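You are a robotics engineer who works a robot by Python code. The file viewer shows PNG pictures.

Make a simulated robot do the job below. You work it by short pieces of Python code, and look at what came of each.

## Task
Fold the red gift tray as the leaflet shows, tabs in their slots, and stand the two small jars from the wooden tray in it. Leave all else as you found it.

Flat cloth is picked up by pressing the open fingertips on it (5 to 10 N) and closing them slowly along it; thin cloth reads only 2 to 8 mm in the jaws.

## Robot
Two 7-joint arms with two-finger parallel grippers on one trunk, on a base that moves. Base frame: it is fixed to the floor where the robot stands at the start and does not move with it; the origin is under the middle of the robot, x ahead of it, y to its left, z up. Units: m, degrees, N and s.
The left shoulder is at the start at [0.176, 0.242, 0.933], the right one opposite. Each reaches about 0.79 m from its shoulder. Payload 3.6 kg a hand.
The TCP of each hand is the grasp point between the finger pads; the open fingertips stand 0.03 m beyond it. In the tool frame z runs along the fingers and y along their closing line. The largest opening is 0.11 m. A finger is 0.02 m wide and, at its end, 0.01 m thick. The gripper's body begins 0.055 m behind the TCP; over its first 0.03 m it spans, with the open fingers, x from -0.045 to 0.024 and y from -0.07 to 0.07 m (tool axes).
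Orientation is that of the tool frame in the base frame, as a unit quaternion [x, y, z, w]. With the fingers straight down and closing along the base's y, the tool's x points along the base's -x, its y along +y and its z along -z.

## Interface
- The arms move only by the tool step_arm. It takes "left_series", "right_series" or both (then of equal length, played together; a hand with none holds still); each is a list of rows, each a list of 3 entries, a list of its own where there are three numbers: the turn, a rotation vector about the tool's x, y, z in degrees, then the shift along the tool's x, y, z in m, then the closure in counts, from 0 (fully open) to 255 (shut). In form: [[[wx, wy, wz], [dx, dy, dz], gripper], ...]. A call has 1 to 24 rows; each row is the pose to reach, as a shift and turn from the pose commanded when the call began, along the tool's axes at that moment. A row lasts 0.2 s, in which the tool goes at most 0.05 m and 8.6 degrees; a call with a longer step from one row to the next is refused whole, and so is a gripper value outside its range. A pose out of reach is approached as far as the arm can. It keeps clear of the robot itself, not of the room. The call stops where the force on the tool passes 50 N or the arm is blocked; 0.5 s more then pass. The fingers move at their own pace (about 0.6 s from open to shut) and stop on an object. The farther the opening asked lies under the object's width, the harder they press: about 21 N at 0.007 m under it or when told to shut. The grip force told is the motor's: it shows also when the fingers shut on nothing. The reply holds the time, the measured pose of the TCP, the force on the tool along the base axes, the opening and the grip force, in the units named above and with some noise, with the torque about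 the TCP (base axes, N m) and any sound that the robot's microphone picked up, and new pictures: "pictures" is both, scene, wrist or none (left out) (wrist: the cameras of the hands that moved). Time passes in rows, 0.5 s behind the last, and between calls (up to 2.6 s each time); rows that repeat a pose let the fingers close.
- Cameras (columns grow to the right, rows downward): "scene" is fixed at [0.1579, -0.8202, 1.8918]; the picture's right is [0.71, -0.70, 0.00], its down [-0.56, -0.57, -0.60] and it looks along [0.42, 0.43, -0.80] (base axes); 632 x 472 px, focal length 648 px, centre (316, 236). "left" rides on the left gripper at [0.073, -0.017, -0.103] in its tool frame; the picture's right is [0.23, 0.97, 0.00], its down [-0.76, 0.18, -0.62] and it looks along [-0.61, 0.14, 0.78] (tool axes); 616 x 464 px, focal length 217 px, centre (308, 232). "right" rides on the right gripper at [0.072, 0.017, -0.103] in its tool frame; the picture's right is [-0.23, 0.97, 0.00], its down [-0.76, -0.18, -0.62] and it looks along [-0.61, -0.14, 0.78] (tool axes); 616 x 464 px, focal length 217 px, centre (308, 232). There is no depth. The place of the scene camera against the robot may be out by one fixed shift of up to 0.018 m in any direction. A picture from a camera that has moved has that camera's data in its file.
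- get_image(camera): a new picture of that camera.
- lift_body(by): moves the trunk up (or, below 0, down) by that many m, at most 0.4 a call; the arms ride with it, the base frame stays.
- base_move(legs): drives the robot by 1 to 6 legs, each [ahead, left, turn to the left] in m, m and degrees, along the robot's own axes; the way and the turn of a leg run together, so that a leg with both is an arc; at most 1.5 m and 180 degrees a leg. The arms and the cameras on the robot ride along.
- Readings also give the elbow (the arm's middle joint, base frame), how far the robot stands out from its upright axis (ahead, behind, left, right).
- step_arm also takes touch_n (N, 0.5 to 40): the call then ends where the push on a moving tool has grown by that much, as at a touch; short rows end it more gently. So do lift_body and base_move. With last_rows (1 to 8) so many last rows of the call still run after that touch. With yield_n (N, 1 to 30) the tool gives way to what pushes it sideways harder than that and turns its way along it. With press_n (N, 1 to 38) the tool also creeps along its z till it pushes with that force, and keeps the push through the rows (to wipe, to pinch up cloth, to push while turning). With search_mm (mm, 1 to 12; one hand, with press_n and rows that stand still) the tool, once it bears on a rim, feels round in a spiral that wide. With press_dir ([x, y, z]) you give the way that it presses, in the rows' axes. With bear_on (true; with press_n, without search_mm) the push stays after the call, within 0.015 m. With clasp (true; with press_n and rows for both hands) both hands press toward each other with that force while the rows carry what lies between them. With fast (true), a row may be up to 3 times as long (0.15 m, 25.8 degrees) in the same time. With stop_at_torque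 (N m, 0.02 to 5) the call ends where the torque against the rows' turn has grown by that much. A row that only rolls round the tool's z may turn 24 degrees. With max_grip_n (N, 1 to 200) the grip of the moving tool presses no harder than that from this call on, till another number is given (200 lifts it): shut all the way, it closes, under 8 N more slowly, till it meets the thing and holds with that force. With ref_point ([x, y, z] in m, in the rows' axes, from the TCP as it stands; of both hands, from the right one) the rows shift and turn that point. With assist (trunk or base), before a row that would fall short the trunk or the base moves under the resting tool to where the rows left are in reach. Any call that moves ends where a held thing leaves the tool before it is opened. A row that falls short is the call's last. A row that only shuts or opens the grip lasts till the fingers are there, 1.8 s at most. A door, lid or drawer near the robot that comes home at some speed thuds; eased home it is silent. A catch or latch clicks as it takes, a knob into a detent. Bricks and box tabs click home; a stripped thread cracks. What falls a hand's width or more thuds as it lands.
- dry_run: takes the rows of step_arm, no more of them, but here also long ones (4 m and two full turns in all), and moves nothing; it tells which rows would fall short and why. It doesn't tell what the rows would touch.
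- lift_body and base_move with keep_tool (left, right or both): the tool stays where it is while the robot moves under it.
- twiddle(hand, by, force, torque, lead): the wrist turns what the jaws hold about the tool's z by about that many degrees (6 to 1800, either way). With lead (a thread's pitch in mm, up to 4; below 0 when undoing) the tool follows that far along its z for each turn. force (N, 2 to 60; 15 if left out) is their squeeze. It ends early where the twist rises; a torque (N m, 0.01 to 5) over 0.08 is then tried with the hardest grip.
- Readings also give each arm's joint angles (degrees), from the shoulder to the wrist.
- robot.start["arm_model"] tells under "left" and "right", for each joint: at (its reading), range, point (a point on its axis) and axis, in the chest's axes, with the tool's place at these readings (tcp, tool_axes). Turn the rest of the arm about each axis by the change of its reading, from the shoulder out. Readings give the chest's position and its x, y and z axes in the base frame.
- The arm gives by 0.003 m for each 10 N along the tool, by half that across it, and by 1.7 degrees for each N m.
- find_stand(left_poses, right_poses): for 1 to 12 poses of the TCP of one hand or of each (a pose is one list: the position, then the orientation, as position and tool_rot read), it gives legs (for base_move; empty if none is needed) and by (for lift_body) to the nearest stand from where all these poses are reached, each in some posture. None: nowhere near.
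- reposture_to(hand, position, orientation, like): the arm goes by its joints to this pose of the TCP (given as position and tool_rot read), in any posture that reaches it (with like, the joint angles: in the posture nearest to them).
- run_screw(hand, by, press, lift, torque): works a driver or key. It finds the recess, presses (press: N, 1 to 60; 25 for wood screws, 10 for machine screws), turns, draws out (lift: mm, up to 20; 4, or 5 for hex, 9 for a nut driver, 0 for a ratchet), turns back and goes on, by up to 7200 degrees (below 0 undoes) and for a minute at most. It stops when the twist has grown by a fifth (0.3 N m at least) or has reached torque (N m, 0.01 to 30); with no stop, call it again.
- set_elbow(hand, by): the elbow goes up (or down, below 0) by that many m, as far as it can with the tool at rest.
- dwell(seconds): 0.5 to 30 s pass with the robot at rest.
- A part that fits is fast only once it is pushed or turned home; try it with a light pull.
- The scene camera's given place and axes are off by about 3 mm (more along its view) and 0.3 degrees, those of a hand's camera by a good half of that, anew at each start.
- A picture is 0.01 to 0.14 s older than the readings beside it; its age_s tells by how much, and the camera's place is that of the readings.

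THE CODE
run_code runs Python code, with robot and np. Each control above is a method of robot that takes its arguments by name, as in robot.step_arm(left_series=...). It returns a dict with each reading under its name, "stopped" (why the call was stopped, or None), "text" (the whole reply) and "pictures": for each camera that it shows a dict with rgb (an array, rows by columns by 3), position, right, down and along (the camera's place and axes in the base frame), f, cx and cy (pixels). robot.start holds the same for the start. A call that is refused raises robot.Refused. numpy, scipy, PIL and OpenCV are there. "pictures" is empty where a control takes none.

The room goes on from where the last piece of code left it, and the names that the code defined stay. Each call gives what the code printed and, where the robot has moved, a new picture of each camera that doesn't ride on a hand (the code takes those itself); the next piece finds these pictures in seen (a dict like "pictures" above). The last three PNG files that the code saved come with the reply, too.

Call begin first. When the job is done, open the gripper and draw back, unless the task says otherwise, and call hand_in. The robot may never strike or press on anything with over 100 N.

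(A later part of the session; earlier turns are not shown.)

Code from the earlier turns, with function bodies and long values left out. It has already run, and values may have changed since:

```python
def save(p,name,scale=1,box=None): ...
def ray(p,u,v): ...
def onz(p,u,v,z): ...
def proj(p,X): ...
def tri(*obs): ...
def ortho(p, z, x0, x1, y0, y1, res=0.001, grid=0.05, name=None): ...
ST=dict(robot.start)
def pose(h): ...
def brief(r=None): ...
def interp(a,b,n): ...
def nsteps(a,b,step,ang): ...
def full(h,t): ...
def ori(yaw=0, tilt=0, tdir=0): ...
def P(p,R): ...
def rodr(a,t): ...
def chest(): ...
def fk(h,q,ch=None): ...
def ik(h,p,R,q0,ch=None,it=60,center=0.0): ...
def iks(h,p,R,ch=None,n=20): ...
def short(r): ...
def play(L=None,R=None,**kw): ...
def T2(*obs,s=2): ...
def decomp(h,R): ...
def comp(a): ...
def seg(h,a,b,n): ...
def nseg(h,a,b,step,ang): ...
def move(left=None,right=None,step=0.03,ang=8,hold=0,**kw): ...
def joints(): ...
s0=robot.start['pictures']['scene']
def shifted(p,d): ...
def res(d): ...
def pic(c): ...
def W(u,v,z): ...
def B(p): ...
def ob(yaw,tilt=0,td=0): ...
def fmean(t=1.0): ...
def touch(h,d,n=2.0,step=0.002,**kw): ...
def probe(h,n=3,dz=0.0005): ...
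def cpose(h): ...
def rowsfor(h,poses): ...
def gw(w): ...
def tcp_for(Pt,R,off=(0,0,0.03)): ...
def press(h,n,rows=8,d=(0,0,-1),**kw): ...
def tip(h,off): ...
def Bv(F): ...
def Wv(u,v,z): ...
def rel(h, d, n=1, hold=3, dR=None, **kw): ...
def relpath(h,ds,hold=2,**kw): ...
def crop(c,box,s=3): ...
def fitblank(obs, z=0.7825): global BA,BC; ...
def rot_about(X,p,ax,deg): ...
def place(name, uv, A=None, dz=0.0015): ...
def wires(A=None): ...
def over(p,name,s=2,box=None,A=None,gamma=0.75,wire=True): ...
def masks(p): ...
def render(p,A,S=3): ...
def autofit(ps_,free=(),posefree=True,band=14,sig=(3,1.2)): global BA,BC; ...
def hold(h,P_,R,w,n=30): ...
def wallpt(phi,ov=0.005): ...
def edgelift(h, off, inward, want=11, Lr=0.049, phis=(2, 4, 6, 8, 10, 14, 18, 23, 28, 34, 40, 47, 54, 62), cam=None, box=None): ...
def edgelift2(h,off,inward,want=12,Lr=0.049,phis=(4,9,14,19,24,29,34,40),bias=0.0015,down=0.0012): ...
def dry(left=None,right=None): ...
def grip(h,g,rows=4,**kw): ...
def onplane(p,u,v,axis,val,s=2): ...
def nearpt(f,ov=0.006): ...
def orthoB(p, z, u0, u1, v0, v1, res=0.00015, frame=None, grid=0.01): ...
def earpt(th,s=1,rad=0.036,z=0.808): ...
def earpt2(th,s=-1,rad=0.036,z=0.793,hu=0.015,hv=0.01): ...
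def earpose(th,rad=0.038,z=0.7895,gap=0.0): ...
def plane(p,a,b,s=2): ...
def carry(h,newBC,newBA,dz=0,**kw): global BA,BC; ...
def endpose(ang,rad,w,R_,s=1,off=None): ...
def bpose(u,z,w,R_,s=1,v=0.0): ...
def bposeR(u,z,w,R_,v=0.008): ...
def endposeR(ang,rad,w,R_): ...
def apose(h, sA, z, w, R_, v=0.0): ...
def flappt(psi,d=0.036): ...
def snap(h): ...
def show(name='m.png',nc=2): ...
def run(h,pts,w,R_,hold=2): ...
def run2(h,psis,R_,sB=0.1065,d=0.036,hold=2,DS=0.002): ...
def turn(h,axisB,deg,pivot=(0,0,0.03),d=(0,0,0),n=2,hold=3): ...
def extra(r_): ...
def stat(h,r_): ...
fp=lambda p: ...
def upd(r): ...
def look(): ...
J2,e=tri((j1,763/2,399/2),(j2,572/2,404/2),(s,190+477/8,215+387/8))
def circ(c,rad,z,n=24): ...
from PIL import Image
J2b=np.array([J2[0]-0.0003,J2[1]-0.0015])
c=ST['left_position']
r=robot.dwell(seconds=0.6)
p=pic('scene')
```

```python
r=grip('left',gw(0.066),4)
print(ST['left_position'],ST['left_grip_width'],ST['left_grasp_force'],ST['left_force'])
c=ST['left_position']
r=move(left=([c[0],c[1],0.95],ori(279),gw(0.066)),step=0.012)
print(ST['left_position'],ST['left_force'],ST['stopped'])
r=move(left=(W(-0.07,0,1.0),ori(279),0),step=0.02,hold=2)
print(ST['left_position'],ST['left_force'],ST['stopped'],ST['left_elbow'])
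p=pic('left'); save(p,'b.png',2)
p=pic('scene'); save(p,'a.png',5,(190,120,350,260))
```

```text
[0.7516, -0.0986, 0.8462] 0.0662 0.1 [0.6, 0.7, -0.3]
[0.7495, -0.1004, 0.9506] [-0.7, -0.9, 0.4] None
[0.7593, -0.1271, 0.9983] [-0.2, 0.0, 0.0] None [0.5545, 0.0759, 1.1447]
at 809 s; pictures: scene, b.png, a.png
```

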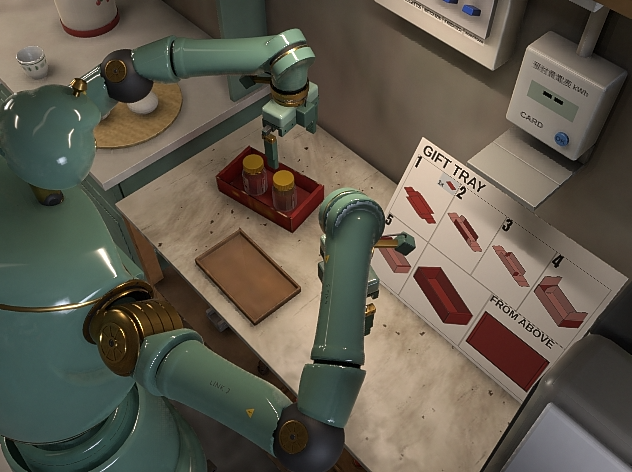

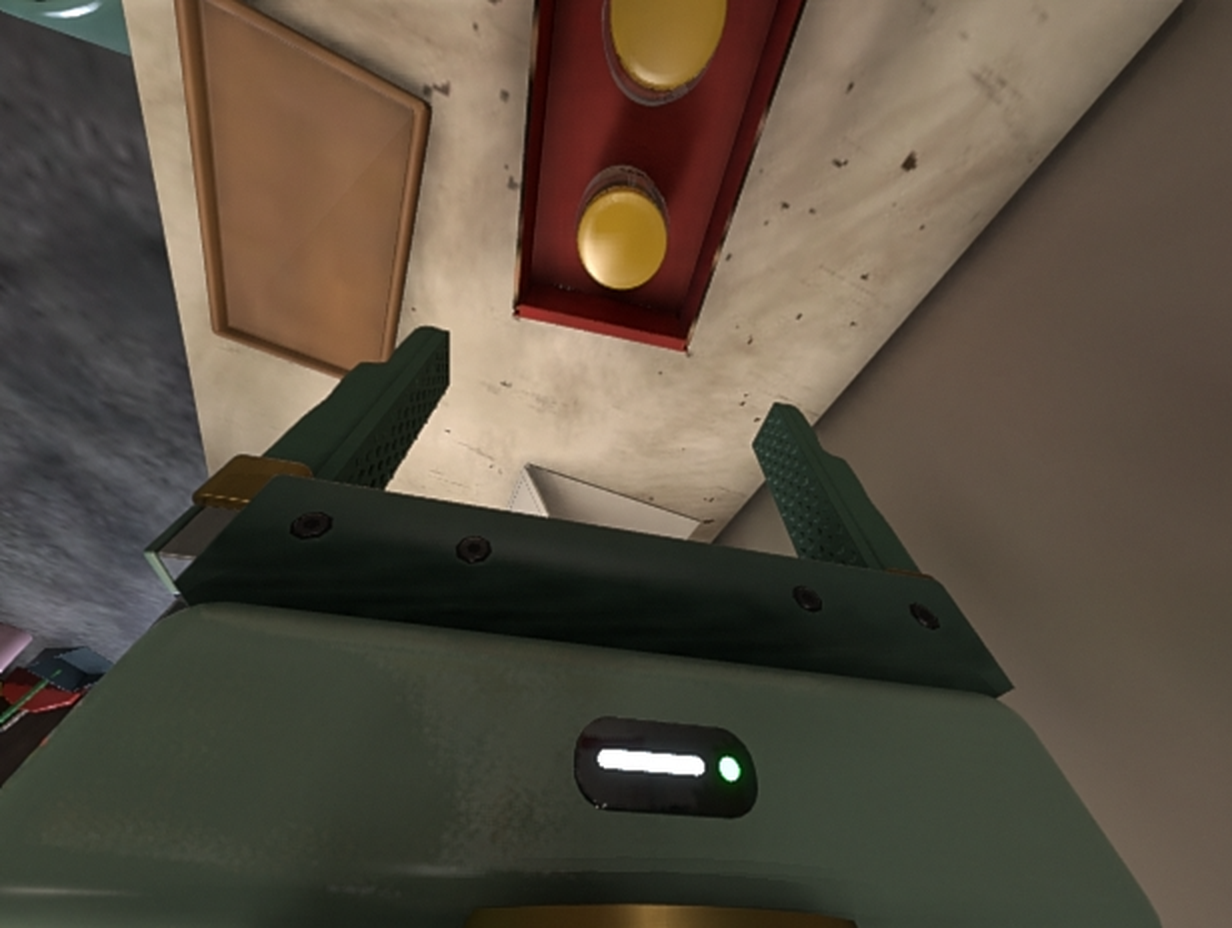

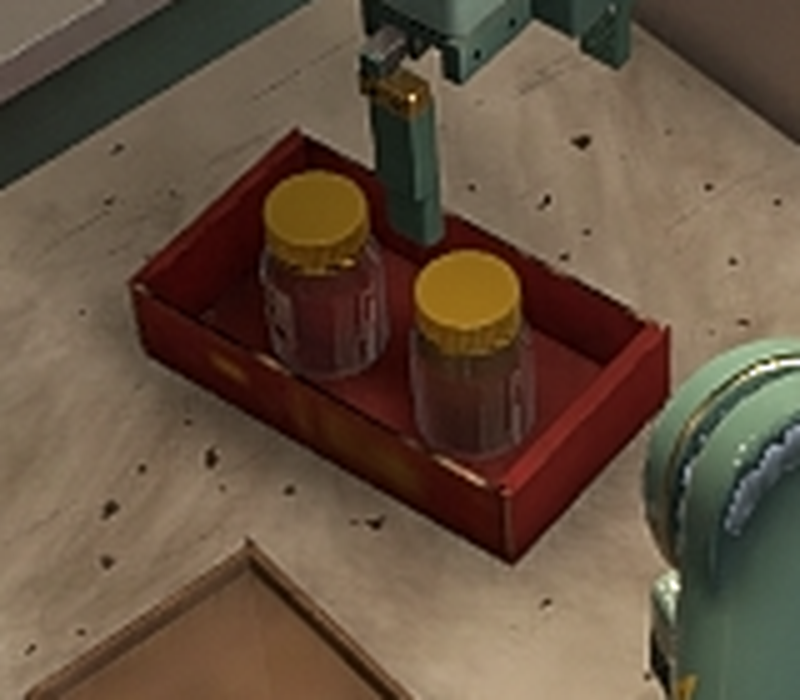

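```python
r=move(left=([0.66,-0.05,1.03],ori(262),0),step=0.025)
r=move(left=([0.56,0.02,1.05],ori(245),0),step=0.025,hold=2)
print(ST['left_position'],ST['left_force'],ST['stopped'],ST['left_elbow'],ST['left_joint angles'])
r=robot.dwell(seconds=8); upd(r)
p=pic('scene')
a=np.asarray(s0['rgb']); b=np.asarray(p['rgb'])
Image.fromarray(a).resize((1264,944),Image.BICUBIC).save('s0.png')
Image.fromarray(b).resize((1264,944),Image.BICUBIC).save('s1.png')
q=pic('left'); save(q,'b.png',2)
```

```text
[0.5606, 0.0207, 1.049] [-0.1, -0.1, -0.2] None [0.5112, 0.3039, 1.219] [153.5, 26.4, -94.0, 111.9, -83.3, 109.8, 113.8]
at 820 s; pictures: scene, s0.png, s1.png, b.png
```

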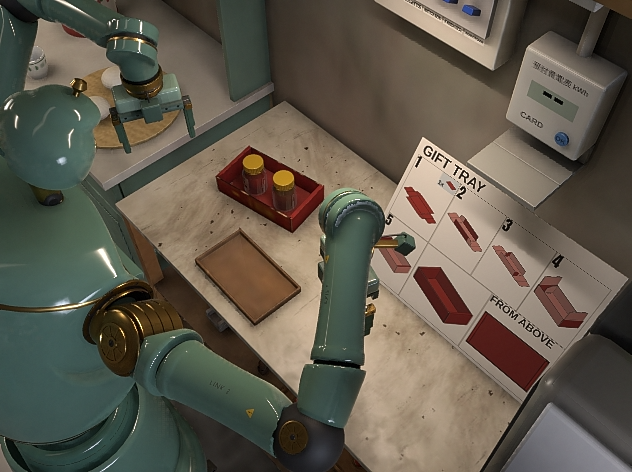

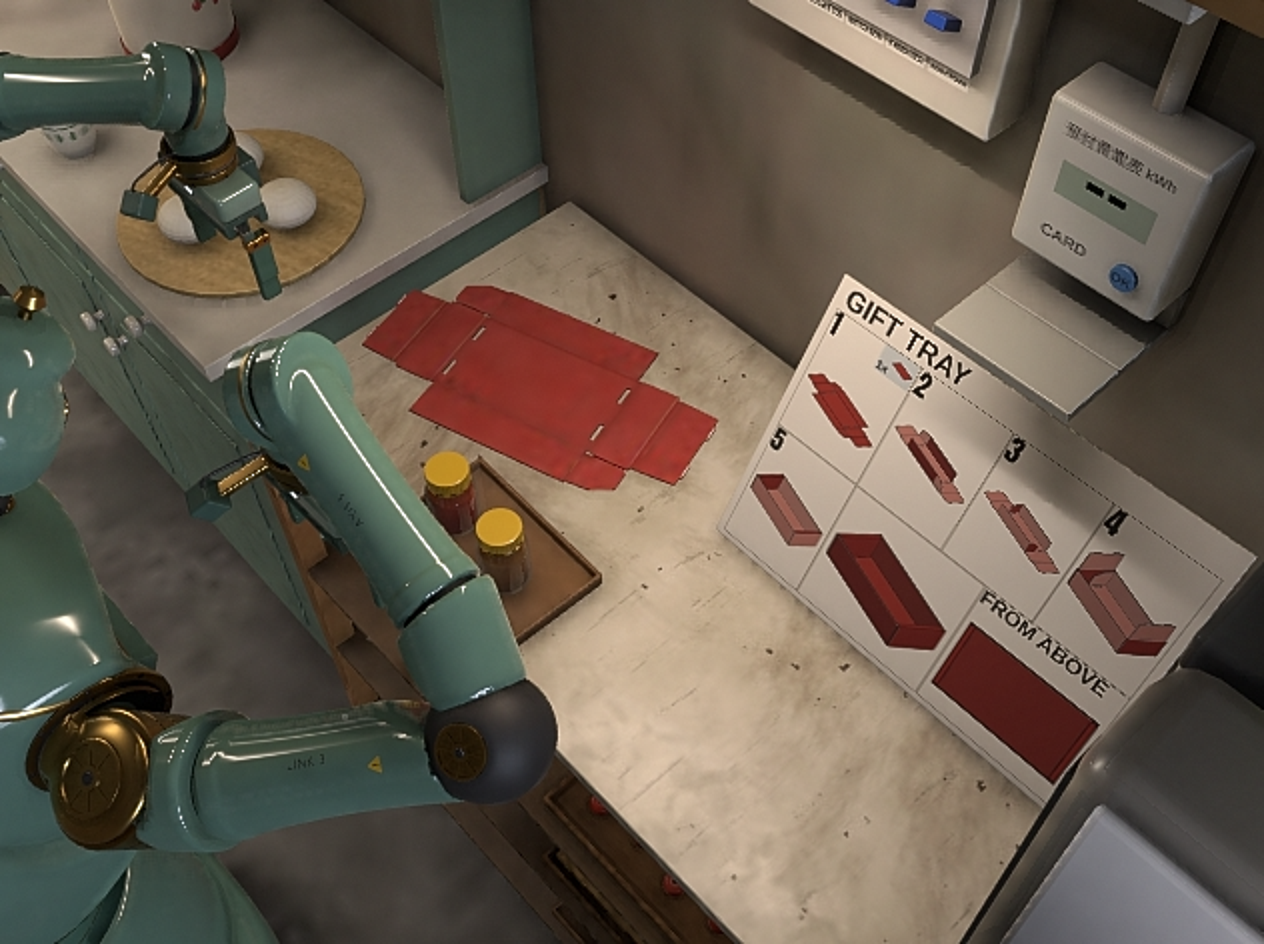

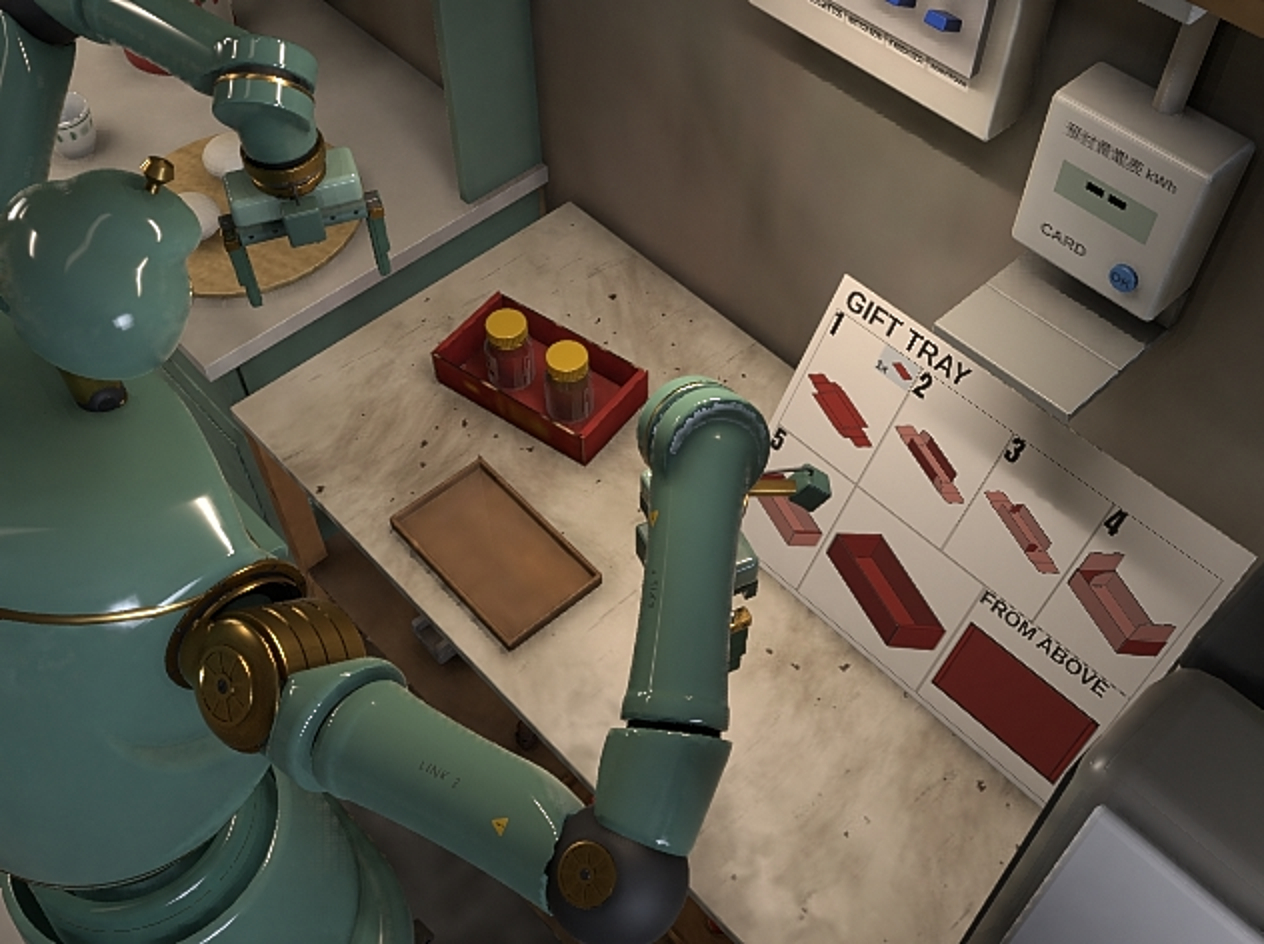

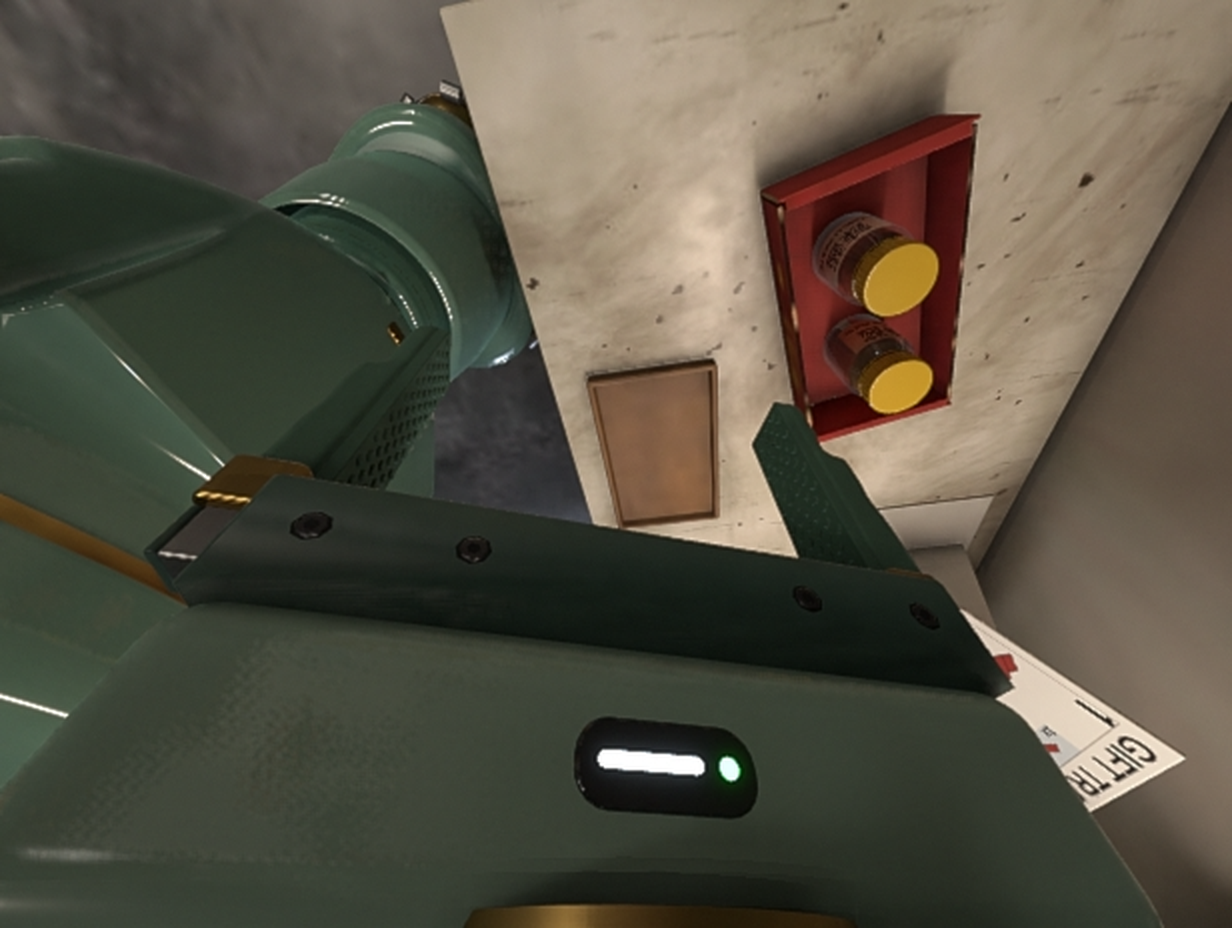

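Request:
hand_in()

```text
Handed in.
```

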